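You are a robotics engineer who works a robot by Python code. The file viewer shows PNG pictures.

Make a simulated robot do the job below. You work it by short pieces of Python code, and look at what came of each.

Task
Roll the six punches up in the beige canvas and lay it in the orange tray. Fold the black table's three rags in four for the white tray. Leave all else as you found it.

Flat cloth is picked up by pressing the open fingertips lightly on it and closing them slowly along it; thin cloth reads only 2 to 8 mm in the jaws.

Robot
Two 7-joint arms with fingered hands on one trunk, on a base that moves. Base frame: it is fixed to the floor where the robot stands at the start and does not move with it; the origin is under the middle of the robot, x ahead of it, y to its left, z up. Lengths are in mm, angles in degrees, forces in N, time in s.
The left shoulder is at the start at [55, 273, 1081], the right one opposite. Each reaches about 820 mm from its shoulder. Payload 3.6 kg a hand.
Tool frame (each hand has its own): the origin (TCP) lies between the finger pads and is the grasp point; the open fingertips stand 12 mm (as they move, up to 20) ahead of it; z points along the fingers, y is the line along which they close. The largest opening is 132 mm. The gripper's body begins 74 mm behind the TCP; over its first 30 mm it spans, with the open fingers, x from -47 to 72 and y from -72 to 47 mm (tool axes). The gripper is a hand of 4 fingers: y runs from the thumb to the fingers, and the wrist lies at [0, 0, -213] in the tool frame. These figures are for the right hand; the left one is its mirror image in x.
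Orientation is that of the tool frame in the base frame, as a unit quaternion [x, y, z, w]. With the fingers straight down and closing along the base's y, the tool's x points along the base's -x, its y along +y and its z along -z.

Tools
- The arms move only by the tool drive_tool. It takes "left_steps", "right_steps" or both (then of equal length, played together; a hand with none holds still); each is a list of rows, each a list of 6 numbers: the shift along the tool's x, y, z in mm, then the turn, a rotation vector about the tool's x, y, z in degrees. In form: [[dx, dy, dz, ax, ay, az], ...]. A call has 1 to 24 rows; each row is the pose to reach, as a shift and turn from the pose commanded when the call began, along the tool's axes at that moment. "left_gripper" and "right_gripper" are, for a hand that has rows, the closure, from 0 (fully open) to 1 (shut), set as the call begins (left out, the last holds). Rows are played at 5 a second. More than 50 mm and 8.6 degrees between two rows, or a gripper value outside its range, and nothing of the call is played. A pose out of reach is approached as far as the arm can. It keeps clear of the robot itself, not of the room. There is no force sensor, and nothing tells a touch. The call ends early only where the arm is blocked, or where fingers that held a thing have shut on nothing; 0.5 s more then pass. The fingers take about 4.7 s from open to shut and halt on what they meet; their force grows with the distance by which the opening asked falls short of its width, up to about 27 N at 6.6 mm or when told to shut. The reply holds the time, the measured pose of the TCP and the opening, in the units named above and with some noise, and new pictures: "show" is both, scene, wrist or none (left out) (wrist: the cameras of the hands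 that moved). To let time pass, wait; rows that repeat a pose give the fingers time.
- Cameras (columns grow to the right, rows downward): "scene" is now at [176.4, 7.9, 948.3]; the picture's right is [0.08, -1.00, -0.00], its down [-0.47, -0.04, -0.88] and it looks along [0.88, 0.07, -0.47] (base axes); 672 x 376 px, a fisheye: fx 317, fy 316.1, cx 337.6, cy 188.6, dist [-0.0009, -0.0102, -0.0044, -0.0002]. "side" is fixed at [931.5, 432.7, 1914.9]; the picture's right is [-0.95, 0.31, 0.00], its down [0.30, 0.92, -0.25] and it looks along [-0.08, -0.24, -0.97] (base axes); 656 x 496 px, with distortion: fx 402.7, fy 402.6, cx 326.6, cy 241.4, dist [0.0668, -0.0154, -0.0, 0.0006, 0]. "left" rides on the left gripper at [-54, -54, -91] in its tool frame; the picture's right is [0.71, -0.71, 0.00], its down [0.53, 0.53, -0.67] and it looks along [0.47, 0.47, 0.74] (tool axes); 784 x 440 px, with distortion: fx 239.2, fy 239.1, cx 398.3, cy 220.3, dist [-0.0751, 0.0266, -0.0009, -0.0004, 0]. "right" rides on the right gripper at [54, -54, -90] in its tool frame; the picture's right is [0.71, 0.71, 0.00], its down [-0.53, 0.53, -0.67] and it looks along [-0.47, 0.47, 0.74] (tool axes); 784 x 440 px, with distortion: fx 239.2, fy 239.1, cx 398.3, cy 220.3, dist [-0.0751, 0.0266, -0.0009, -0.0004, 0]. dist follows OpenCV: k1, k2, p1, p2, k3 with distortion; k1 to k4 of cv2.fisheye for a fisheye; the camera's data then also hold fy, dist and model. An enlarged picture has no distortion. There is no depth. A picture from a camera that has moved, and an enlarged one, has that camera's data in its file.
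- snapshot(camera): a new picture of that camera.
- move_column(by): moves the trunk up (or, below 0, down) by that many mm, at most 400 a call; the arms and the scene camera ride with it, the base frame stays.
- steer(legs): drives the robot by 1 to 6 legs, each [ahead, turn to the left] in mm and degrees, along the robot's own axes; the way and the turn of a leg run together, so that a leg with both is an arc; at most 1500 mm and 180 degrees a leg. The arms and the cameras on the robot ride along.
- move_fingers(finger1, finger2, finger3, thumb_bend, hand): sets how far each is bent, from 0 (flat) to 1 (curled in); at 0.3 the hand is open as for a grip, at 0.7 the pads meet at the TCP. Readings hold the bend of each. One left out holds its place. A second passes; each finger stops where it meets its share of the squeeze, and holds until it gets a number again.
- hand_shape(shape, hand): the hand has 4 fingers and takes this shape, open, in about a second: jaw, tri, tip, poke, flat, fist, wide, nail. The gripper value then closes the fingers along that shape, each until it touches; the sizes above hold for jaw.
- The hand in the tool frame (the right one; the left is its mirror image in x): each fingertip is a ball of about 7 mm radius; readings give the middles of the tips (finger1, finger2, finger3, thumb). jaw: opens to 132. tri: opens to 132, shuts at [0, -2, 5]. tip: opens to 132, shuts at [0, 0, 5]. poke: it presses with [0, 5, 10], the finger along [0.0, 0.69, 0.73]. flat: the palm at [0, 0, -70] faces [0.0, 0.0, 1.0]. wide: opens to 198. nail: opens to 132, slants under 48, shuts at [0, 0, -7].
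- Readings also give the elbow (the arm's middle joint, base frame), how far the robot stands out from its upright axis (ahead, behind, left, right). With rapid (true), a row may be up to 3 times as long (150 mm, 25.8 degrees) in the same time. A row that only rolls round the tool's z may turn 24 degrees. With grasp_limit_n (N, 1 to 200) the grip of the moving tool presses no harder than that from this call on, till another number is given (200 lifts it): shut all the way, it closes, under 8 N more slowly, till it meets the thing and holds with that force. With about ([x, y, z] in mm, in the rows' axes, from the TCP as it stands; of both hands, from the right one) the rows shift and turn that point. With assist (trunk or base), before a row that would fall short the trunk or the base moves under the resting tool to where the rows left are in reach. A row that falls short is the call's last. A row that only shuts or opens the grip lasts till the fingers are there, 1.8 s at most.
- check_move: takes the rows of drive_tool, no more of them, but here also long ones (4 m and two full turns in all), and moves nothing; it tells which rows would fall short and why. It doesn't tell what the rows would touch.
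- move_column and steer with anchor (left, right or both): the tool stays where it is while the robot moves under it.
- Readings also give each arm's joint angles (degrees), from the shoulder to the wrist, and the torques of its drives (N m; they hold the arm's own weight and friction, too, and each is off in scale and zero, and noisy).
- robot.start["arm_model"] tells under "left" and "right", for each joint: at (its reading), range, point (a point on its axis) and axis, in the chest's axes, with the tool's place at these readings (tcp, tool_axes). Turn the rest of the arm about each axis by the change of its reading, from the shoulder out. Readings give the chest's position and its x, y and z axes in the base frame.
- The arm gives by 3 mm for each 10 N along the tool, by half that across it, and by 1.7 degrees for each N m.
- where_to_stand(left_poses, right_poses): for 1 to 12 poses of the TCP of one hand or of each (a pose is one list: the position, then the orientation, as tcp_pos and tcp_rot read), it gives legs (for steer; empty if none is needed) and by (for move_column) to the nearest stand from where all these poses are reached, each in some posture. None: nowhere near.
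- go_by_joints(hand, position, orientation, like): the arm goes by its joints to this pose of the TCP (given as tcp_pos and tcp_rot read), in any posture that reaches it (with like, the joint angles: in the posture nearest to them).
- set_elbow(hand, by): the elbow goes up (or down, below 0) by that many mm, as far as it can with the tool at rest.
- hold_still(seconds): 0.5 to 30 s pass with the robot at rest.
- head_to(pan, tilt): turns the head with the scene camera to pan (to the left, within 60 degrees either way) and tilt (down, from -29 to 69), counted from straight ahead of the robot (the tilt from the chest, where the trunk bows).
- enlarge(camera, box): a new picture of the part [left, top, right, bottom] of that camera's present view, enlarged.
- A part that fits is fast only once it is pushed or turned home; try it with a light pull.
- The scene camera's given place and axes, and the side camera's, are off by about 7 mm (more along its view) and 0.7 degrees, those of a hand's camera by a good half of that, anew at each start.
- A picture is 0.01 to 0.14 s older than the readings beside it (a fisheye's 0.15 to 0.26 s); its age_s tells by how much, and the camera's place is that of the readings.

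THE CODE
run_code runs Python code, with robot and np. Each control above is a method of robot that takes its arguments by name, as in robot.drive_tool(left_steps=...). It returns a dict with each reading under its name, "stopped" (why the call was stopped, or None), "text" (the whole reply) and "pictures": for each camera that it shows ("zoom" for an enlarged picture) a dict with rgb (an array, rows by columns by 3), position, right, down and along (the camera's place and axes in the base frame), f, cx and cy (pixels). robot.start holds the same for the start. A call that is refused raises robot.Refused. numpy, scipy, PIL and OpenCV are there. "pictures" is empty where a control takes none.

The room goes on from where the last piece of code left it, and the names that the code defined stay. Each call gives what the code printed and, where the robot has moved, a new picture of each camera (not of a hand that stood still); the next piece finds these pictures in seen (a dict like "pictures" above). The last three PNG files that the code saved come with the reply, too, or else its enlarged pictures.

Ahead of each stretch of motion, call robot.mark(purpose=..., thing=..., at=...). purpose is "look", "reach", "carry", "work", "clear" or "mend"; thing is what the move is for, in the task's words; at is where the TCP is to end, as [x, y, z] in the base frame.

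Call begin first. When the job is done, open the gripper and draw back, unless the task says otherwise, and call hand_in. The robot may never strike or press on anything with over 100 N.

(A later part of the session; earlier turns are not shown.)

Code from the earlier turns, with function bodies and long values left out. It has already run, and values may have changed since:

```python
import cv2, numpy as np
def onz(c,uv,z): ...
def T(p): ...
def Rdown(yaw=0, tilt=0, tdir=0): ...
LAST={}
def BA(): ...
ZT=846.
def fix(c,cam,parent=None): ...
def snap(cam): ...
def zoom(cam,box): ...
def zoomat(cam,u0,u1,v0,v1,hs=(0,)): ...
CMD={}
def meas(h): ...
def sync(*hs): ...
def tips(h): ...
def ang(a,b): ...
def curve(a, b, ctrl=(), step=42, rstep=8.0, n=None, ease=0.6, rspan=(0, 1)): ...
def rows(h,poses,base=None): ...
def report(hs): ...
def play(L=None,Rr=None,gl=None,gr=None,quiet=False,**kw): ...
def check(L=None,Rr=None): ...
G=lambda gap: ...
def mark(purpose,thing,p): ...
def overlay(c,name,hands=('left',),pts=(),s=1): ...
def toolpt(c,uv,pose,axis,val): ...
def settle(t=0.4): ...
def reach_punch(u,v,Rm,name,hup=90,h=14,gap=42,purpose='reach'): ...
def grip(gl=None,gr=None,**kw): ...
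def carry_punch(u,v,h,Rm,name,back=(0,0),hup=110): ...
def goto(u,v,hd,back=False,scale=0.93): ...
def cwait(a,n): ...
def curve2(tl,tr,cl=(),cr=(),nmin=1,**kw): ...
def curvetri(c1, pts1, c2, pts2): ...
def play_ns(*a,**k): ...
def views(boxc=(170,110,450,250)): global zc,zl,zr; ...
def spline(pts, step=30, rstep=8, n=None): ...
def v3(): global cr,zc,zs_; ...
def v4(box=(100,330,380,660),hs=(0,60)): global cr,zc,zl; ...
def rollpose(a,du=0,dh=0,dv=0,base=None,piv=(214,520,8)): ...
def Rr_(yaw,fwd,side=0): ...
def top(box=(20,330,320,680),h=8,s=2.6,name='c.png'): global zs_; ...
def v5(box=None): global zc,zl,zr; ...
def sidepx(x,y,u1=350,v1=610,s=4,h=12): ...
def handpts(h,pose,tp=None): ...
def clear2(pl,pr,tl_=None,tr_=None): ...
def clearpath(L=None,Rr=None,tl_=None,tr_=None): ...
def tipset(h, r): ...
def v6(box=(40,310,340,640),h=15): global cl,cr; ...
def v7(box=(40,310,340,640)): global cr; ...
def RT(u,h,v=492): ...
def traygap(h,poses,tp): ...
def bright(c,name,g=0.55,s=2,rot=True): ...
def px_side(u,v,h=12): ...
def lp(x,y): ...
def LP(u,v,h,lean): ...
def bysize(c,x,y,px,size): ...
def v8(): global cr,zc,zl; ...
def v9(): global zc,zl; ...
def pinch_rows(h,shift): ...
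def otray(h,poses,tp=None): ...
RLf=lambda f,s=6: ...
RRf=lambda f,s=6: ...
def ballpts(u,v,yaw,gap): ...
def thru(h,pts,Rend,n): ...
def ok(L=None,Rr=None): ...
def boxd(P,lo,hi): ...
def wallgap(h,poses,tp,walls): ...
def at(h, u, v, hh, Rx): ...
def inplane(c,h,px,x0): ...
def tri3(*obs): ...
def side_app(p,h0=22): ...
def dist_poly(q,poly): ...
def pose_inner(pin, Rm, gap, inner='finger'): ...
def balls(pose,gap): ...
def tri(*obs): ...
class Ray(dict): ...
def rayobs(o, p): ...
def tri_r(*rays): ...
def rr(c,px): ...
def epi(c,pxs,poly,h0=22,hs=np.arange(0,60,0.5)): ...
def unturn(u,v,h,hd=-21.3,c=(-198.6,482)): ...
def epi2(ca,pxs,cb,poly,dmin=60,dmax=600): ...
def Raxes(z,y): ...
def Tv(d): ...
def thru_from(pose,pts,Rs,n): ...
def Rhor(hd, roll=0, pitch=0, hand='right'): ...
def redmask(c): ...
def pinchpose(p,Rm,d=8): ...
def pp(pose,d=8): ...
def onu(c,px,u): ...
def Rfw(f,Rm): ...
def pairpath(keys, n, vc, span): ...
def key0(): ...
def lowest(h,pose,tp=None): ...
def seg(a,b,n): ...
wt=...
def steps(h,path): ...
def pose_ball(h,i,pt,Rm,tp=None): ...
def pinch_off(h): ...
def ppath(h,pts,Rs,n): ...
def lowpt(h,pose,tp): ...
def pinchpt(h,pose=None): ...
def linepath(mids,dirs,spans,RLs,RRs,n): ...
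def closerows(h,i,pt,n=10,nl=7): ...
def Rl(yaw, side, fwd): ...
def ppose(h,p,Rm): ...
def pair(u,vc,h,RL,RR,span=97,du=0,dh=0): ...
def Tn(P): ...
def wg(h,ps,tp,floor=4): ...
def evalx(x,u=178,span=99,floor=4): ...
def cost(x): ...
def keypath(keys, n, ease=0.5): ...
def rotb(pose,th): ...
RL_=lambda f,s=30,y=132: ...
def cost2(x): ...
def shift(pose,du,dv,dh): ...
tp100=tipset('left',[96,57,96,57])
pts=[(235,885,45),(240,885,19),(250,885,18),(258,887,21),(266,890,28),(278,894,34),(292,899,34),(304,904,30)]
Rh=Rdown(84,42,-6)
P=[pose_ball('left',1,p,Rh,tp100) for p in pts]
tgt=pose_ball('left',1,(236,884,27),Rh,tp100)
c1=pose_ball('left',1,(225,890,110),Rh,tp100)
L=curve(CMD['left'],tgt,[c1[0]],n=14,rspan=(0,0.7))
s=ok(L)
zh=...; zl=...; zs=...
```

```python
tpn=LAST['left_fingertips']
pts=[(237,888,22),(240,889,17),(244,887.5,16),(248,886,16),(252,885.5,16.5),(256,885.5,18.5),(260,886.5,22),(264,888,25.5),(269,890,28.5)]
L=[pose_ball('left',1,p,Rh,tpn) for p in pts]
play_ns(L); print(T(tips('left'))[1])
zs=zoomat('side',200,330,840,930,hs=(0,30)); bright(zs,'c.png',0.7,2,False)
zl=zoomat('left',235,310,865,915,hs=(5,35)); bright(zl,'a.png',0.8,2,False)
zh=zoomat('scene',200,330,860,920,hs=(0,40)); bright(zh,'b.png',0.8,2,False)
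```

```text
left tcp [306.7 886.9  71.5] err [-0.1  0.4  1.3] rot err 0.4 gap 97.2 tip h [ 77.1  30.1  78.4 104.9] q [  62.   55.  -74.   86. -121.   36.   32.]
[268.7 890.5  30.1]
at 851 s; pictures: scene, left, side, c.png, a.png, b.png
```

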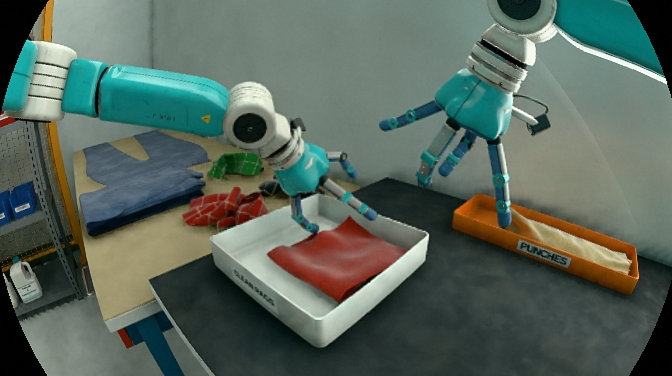

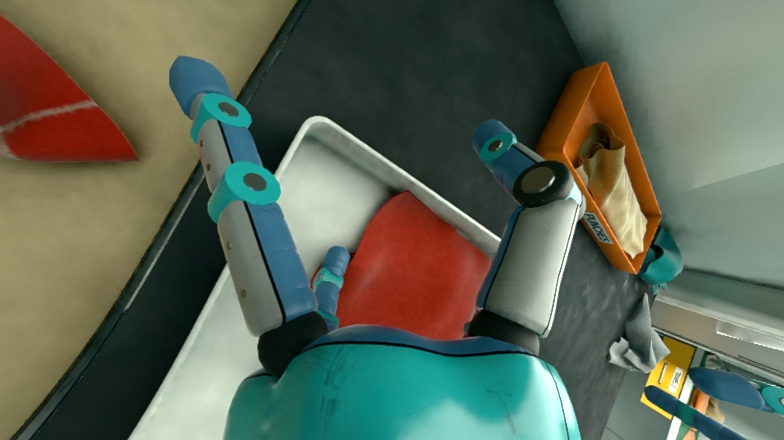

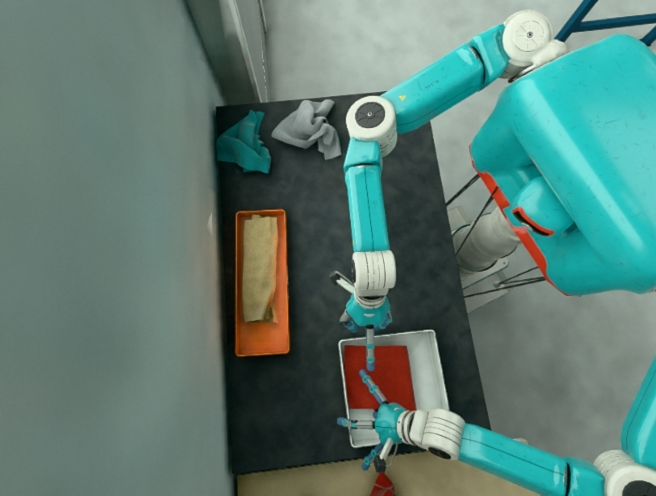

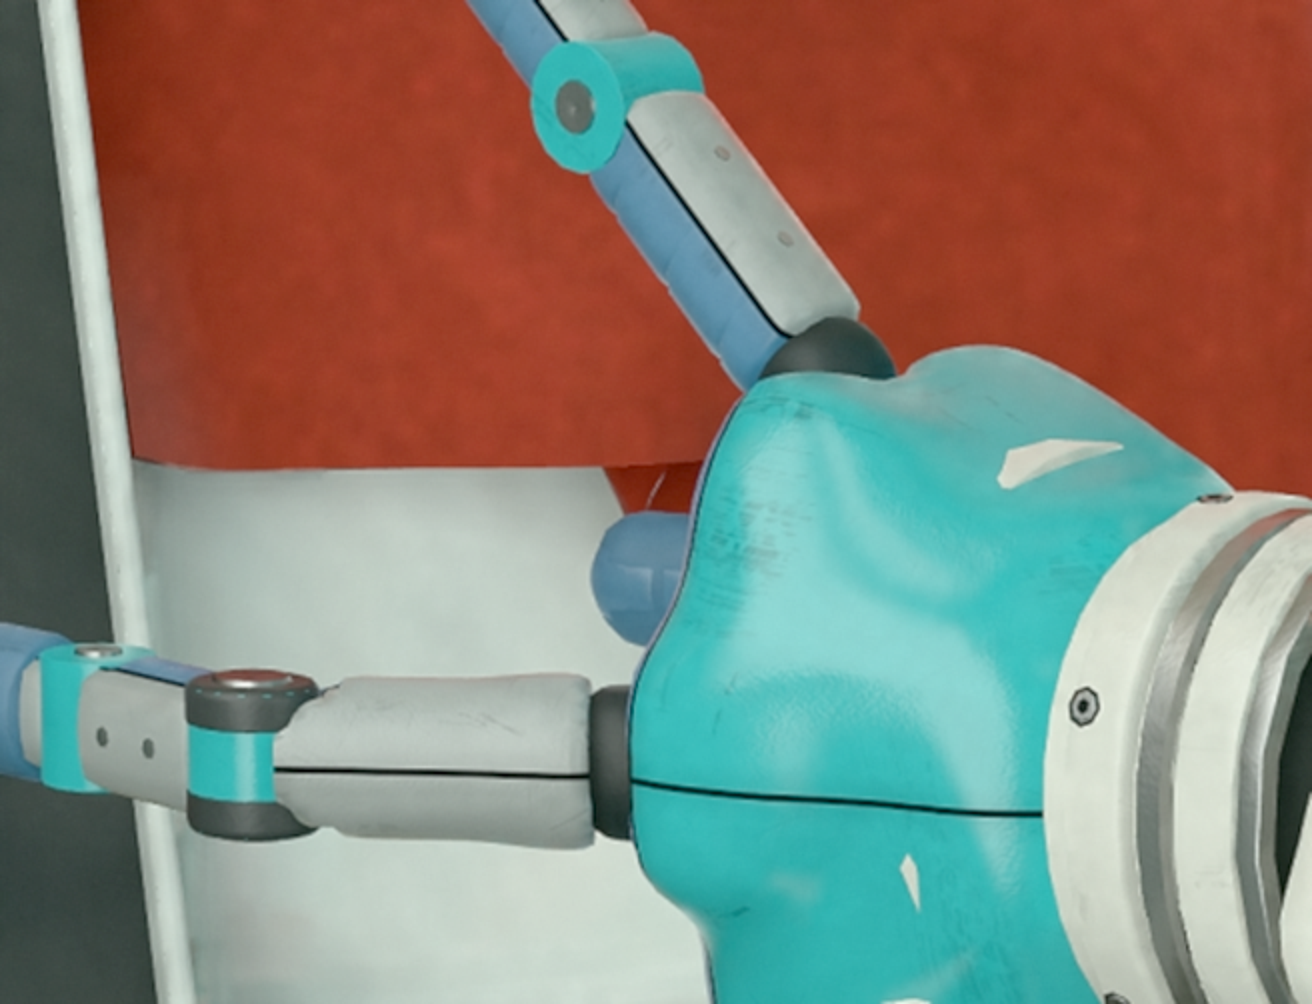

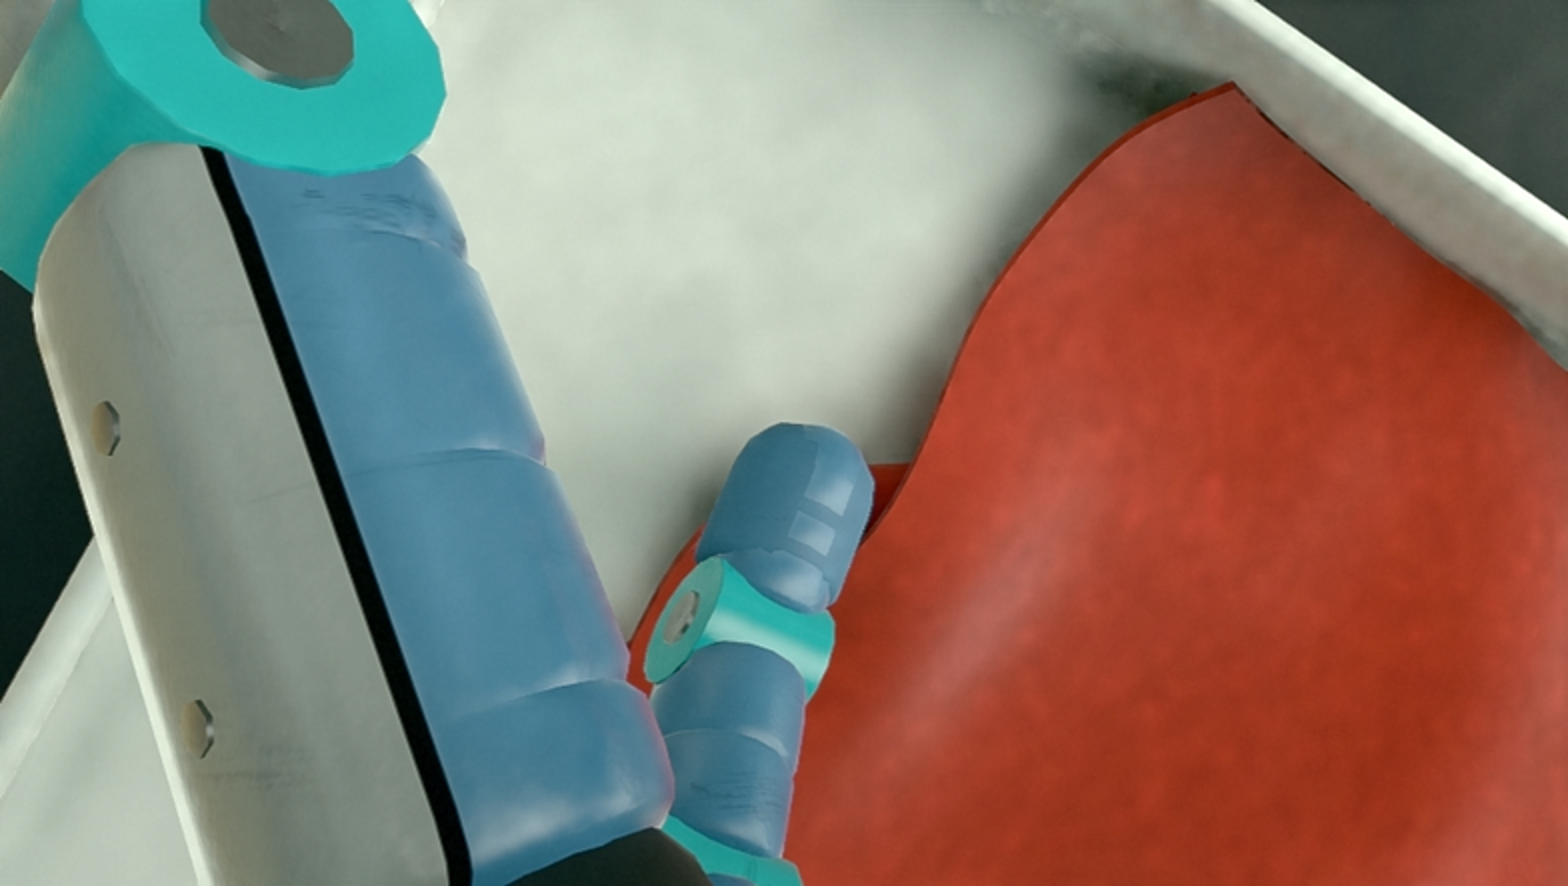

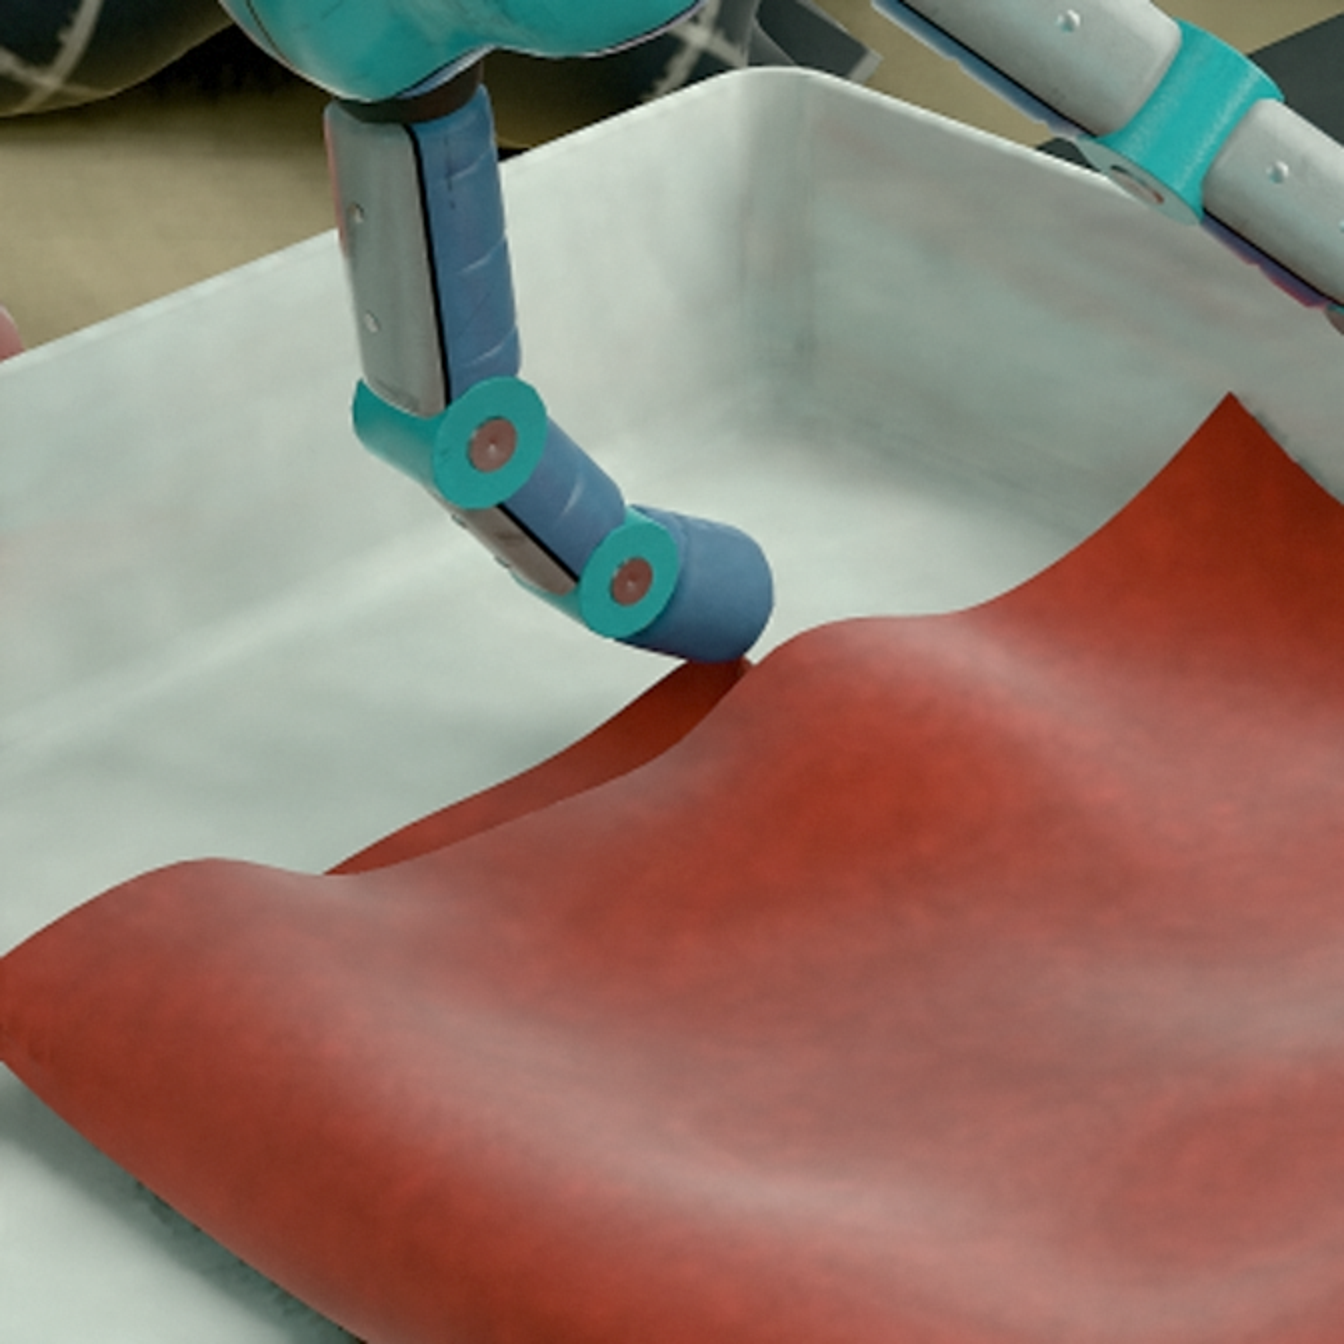

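```python
pts=[(259,890,29),(251,889.5,23),(249,888.5,16.5),(252,887.5,15),(257,886.5,15),(262,886,15),(267,886,15),(272,886,15)]
L=[pose_ball('left',1,p,Rh,tpn) for p in pts]
play_ns(L); print(T(tips('left'))[1],np.round(LAST['left_fingertips'][1],1))
zs=zoomat('side',200,330,840,930,hs=(0,30)); bright(zs,'c.png',0.7,2,False)
zl=zoomat('left',235,310,865,915,hs=(5,35)); bright(zl,'a.png',0.8,2,False)
zh=zoomat('scene',200,330,860,920,hs=(0,40)); bright(zh,'b.png',0.8,2,False)
```

```text
left tcp [309.9 881.8  58.1] err [ 0.2 -0.8  1.4] rot err 0.1 gap 99.2 tip h [63.4 16.3 65.1 91.9] q [  62.   53.  -75.   85. -123.   34.   33.]
[272.2 885.2  16.3] [ 0.5 56.1  5.6]
at 852 s; pictures: scene, left, side, c.png, a.png, b.png
```

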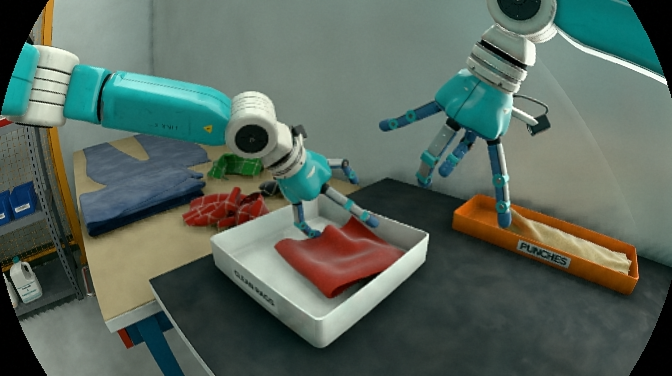

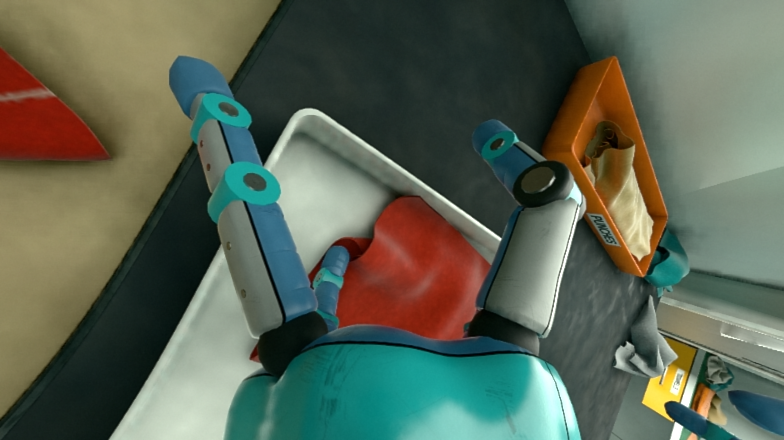

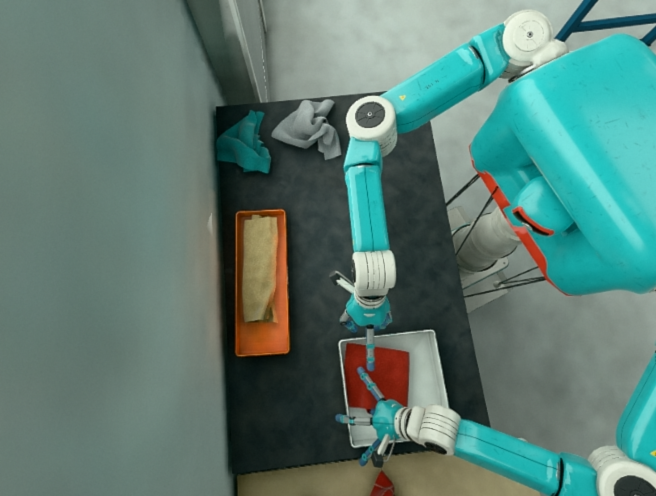

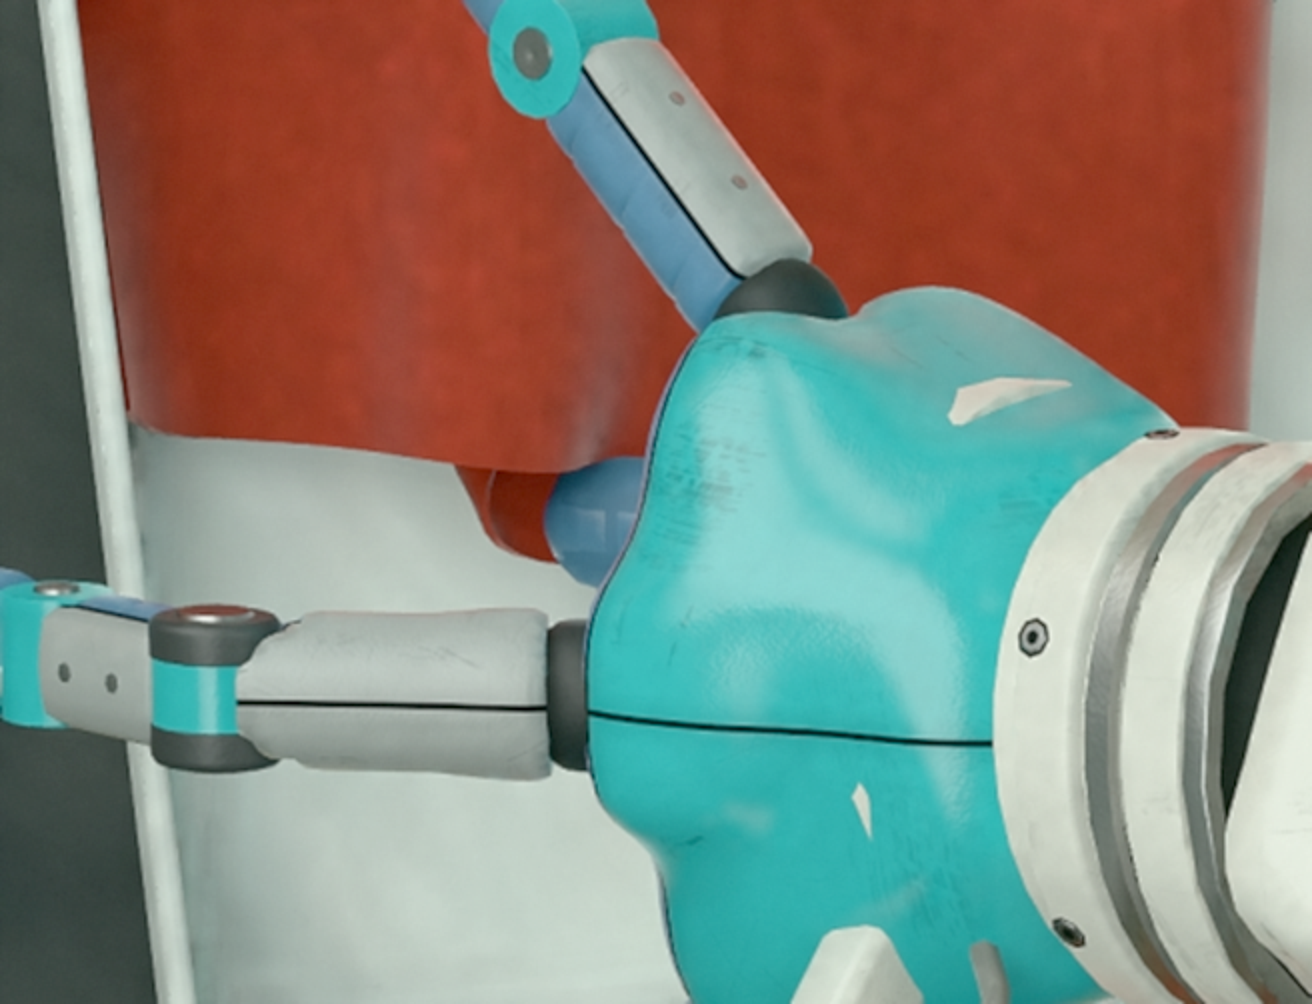

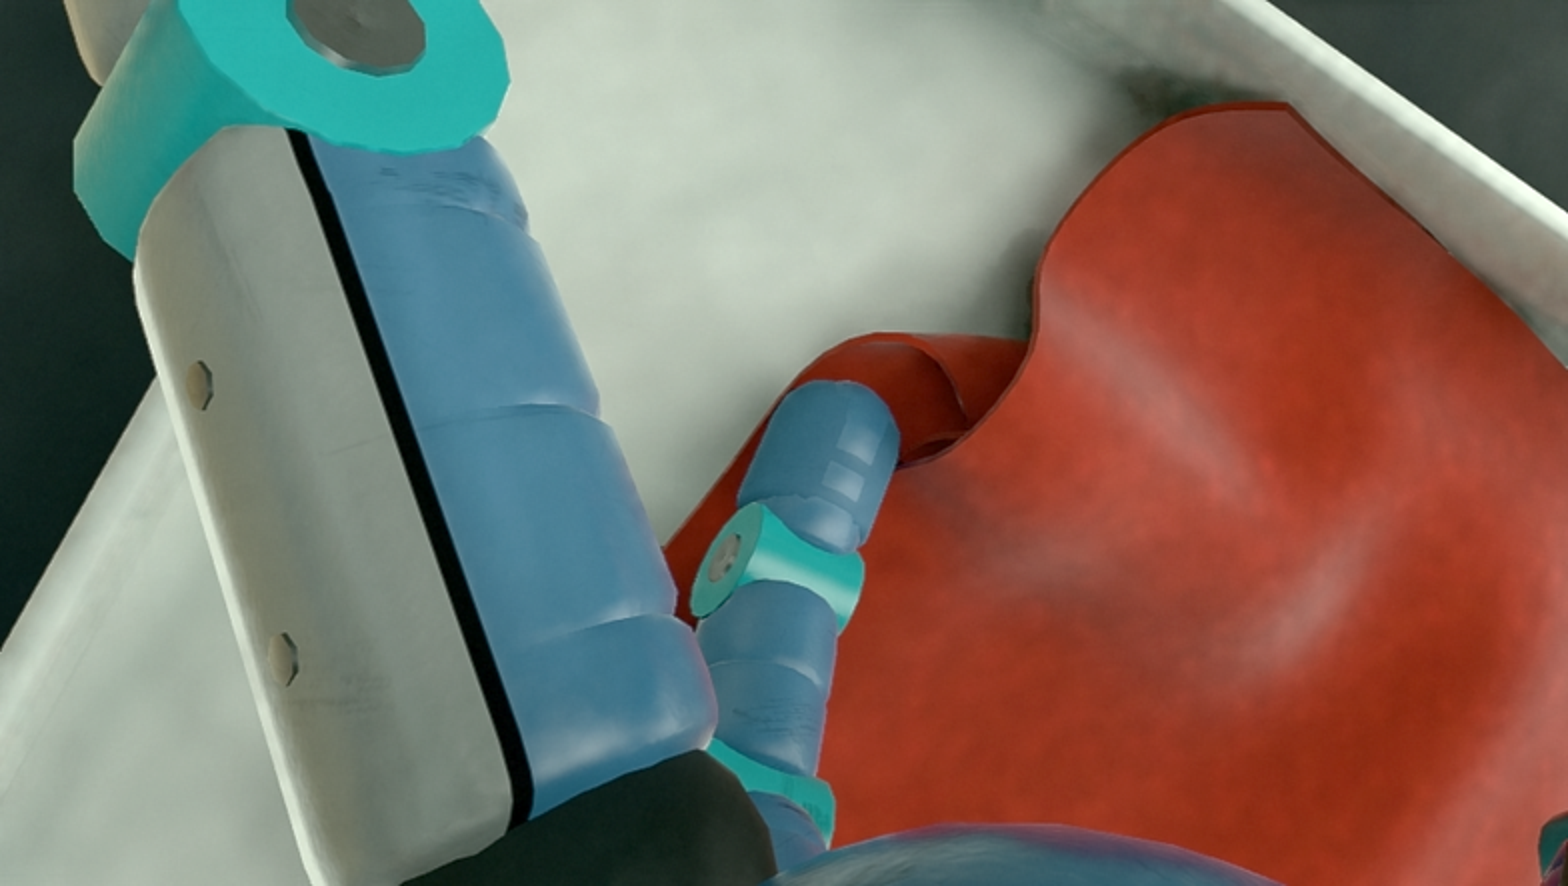

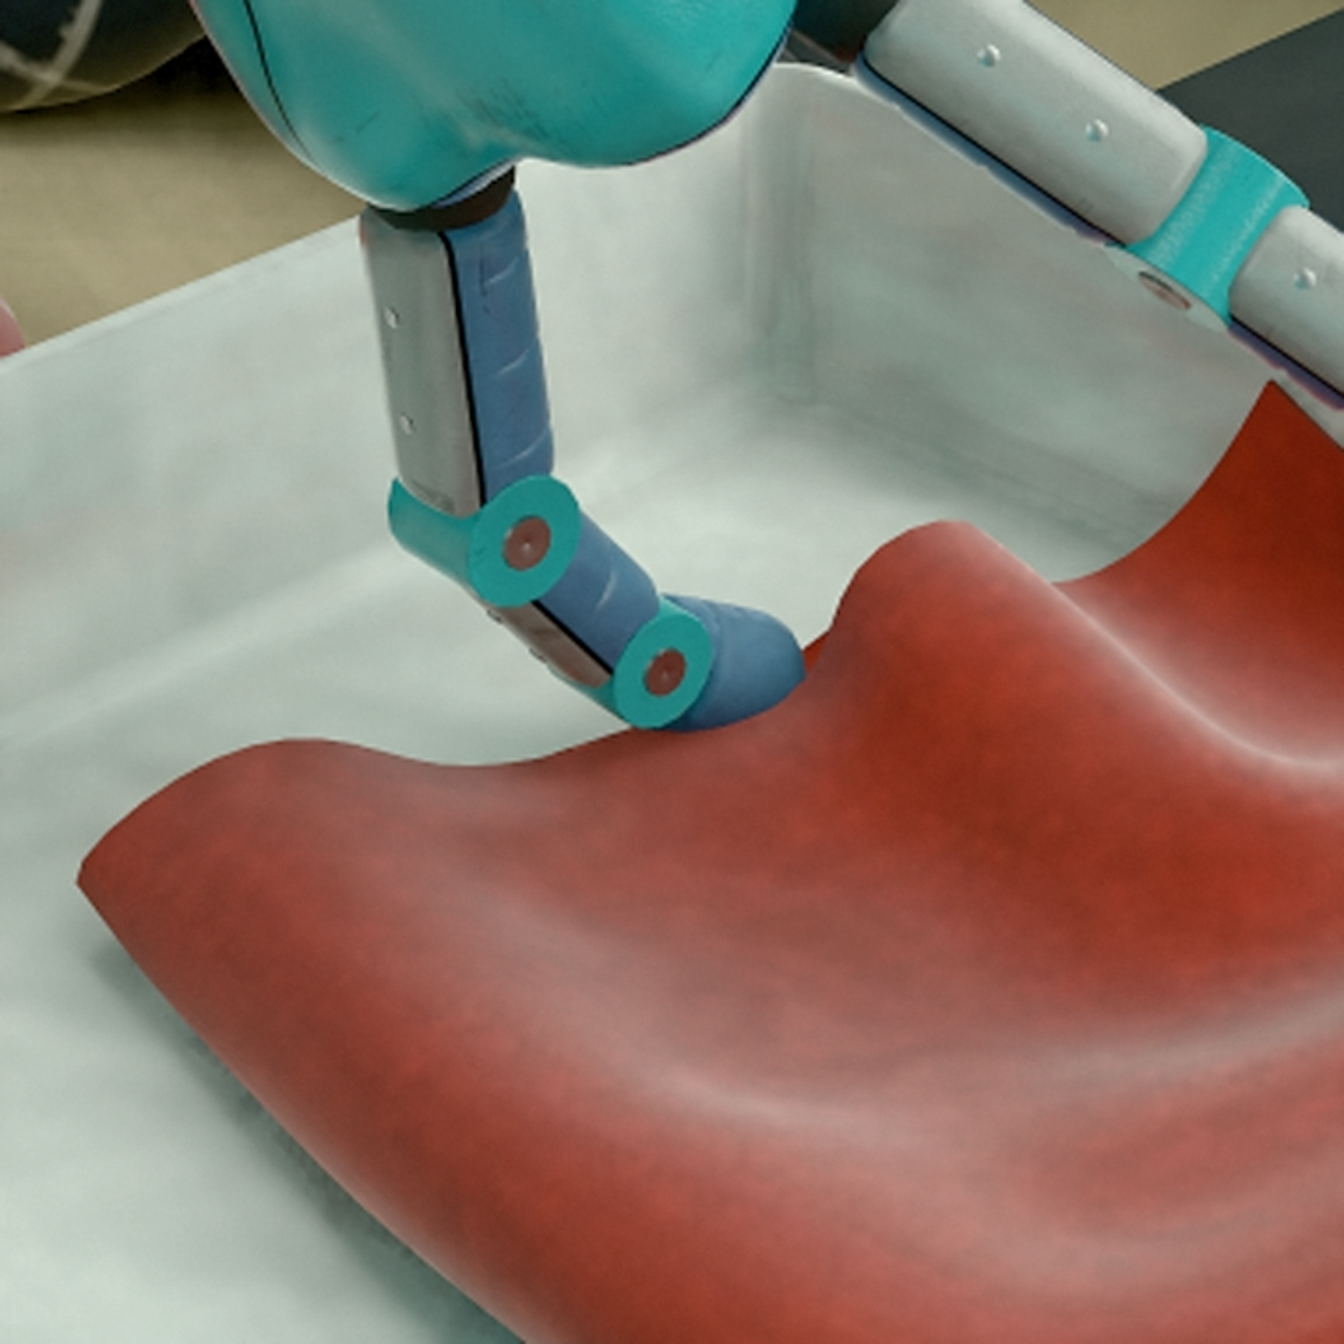

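```python
zl=zoom('left',[325,222,395,268]); bright(zl,'a.png',0.55,2,False)
top(box=(90,350,690,960),h=15,s=4,name='b.png')
zr=zoomat('right',160,335,725,900,hs=(0,40)); bright(zr,'c.png',0.8,2,False)
```

```text
at 852 s; pictures: a.png, b.png, c.png
```

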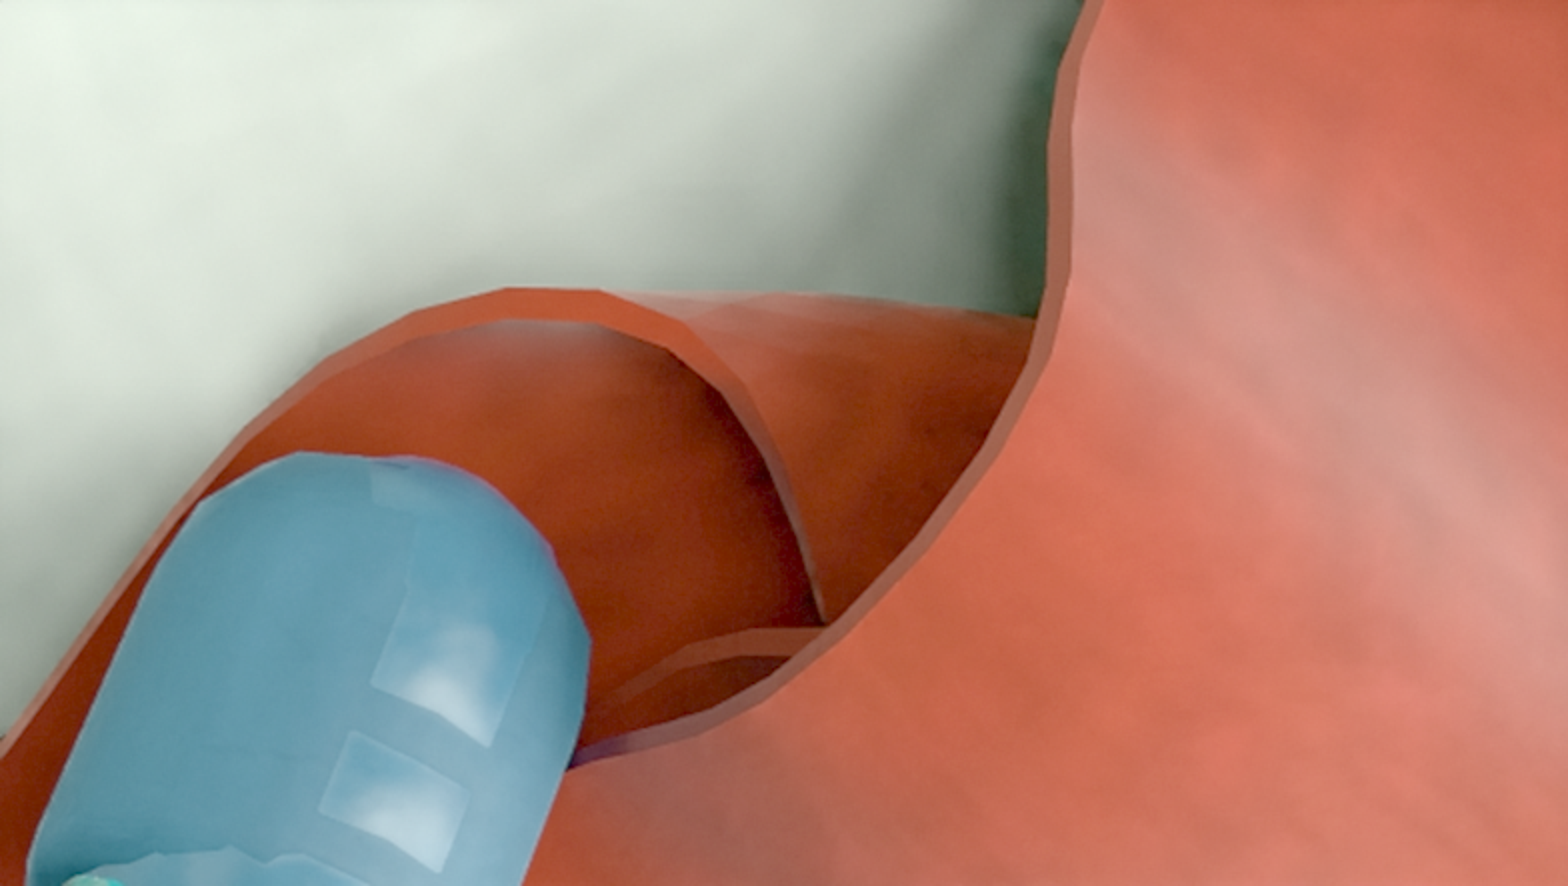

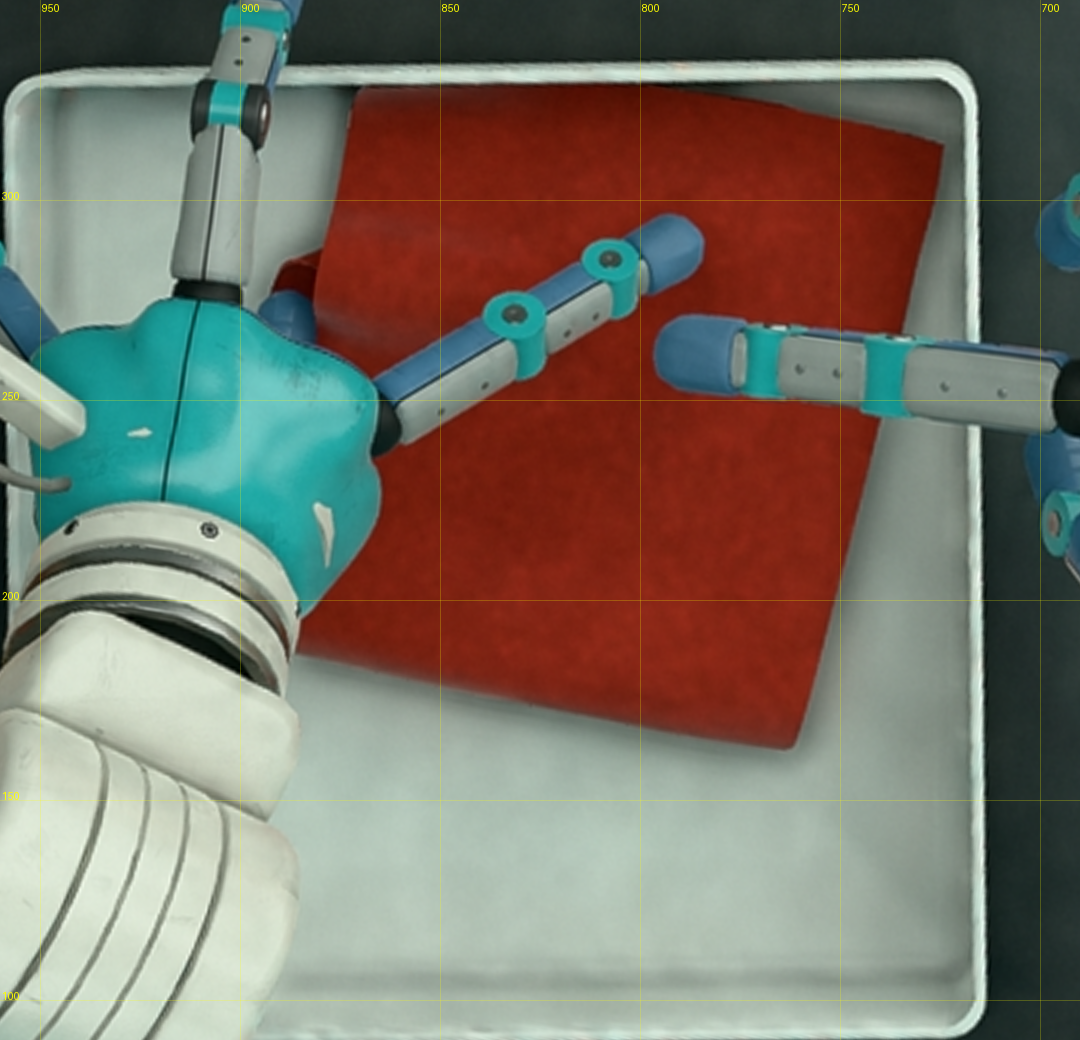

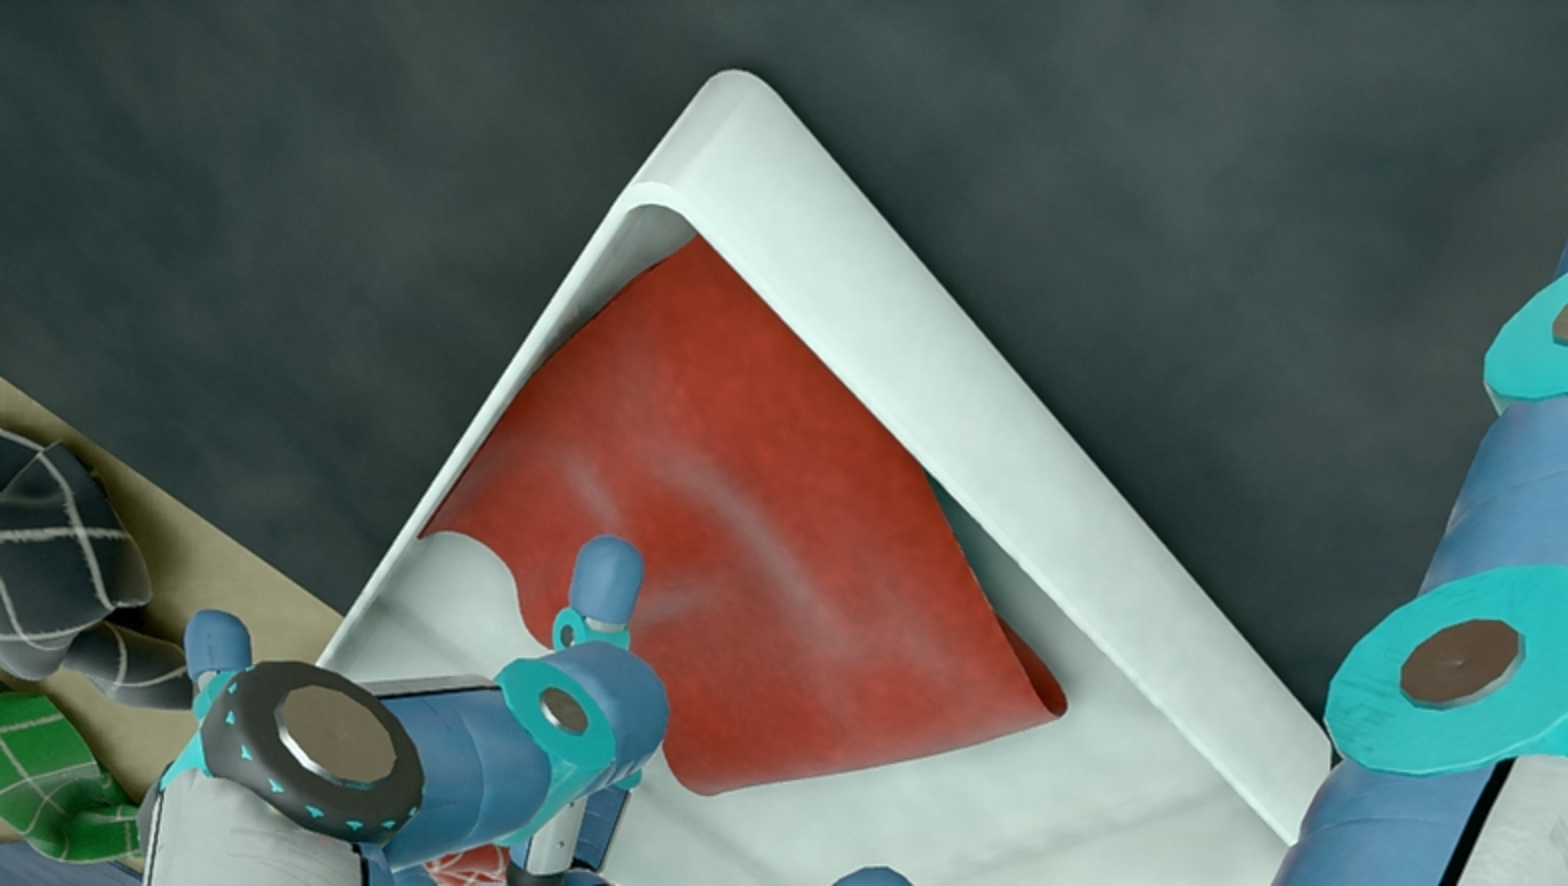

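```python
pts=[(272,885,17.3),(274,882.5,17.6),(278,881,17.6),(282,880.5,17.6),(286,880.5,18),(290,881,19.5)]
L=[pose_ball('left',1,p,Rh,tpn) for p in pts]
play_ns(L); print(T(tips('left'))[1],np.round(LAST['left_fingertips'][1],1))
zl=zoom('left',[300,190,420,280]); bright(zl,'a.png',0.6,2,False)
zh=zoomat('scene',200,330,860,920,hs=(0,40)); bright(zh,'b.png',0.8,2,False)
```

```text
left tcp [327.5 877.5  62.1] err [-0.3 -0.   0.9] rot err 0.2 gap 100.4 tip h [67.3 20.5 69.2 95.9] q [  63.   50.  -75.   81. -121.   34.   31.]
[289.3 881.5  20.5] [-0.1 56.4  5.1]
at 854 s; pictures: scene, left, side, a.png, b.png
```

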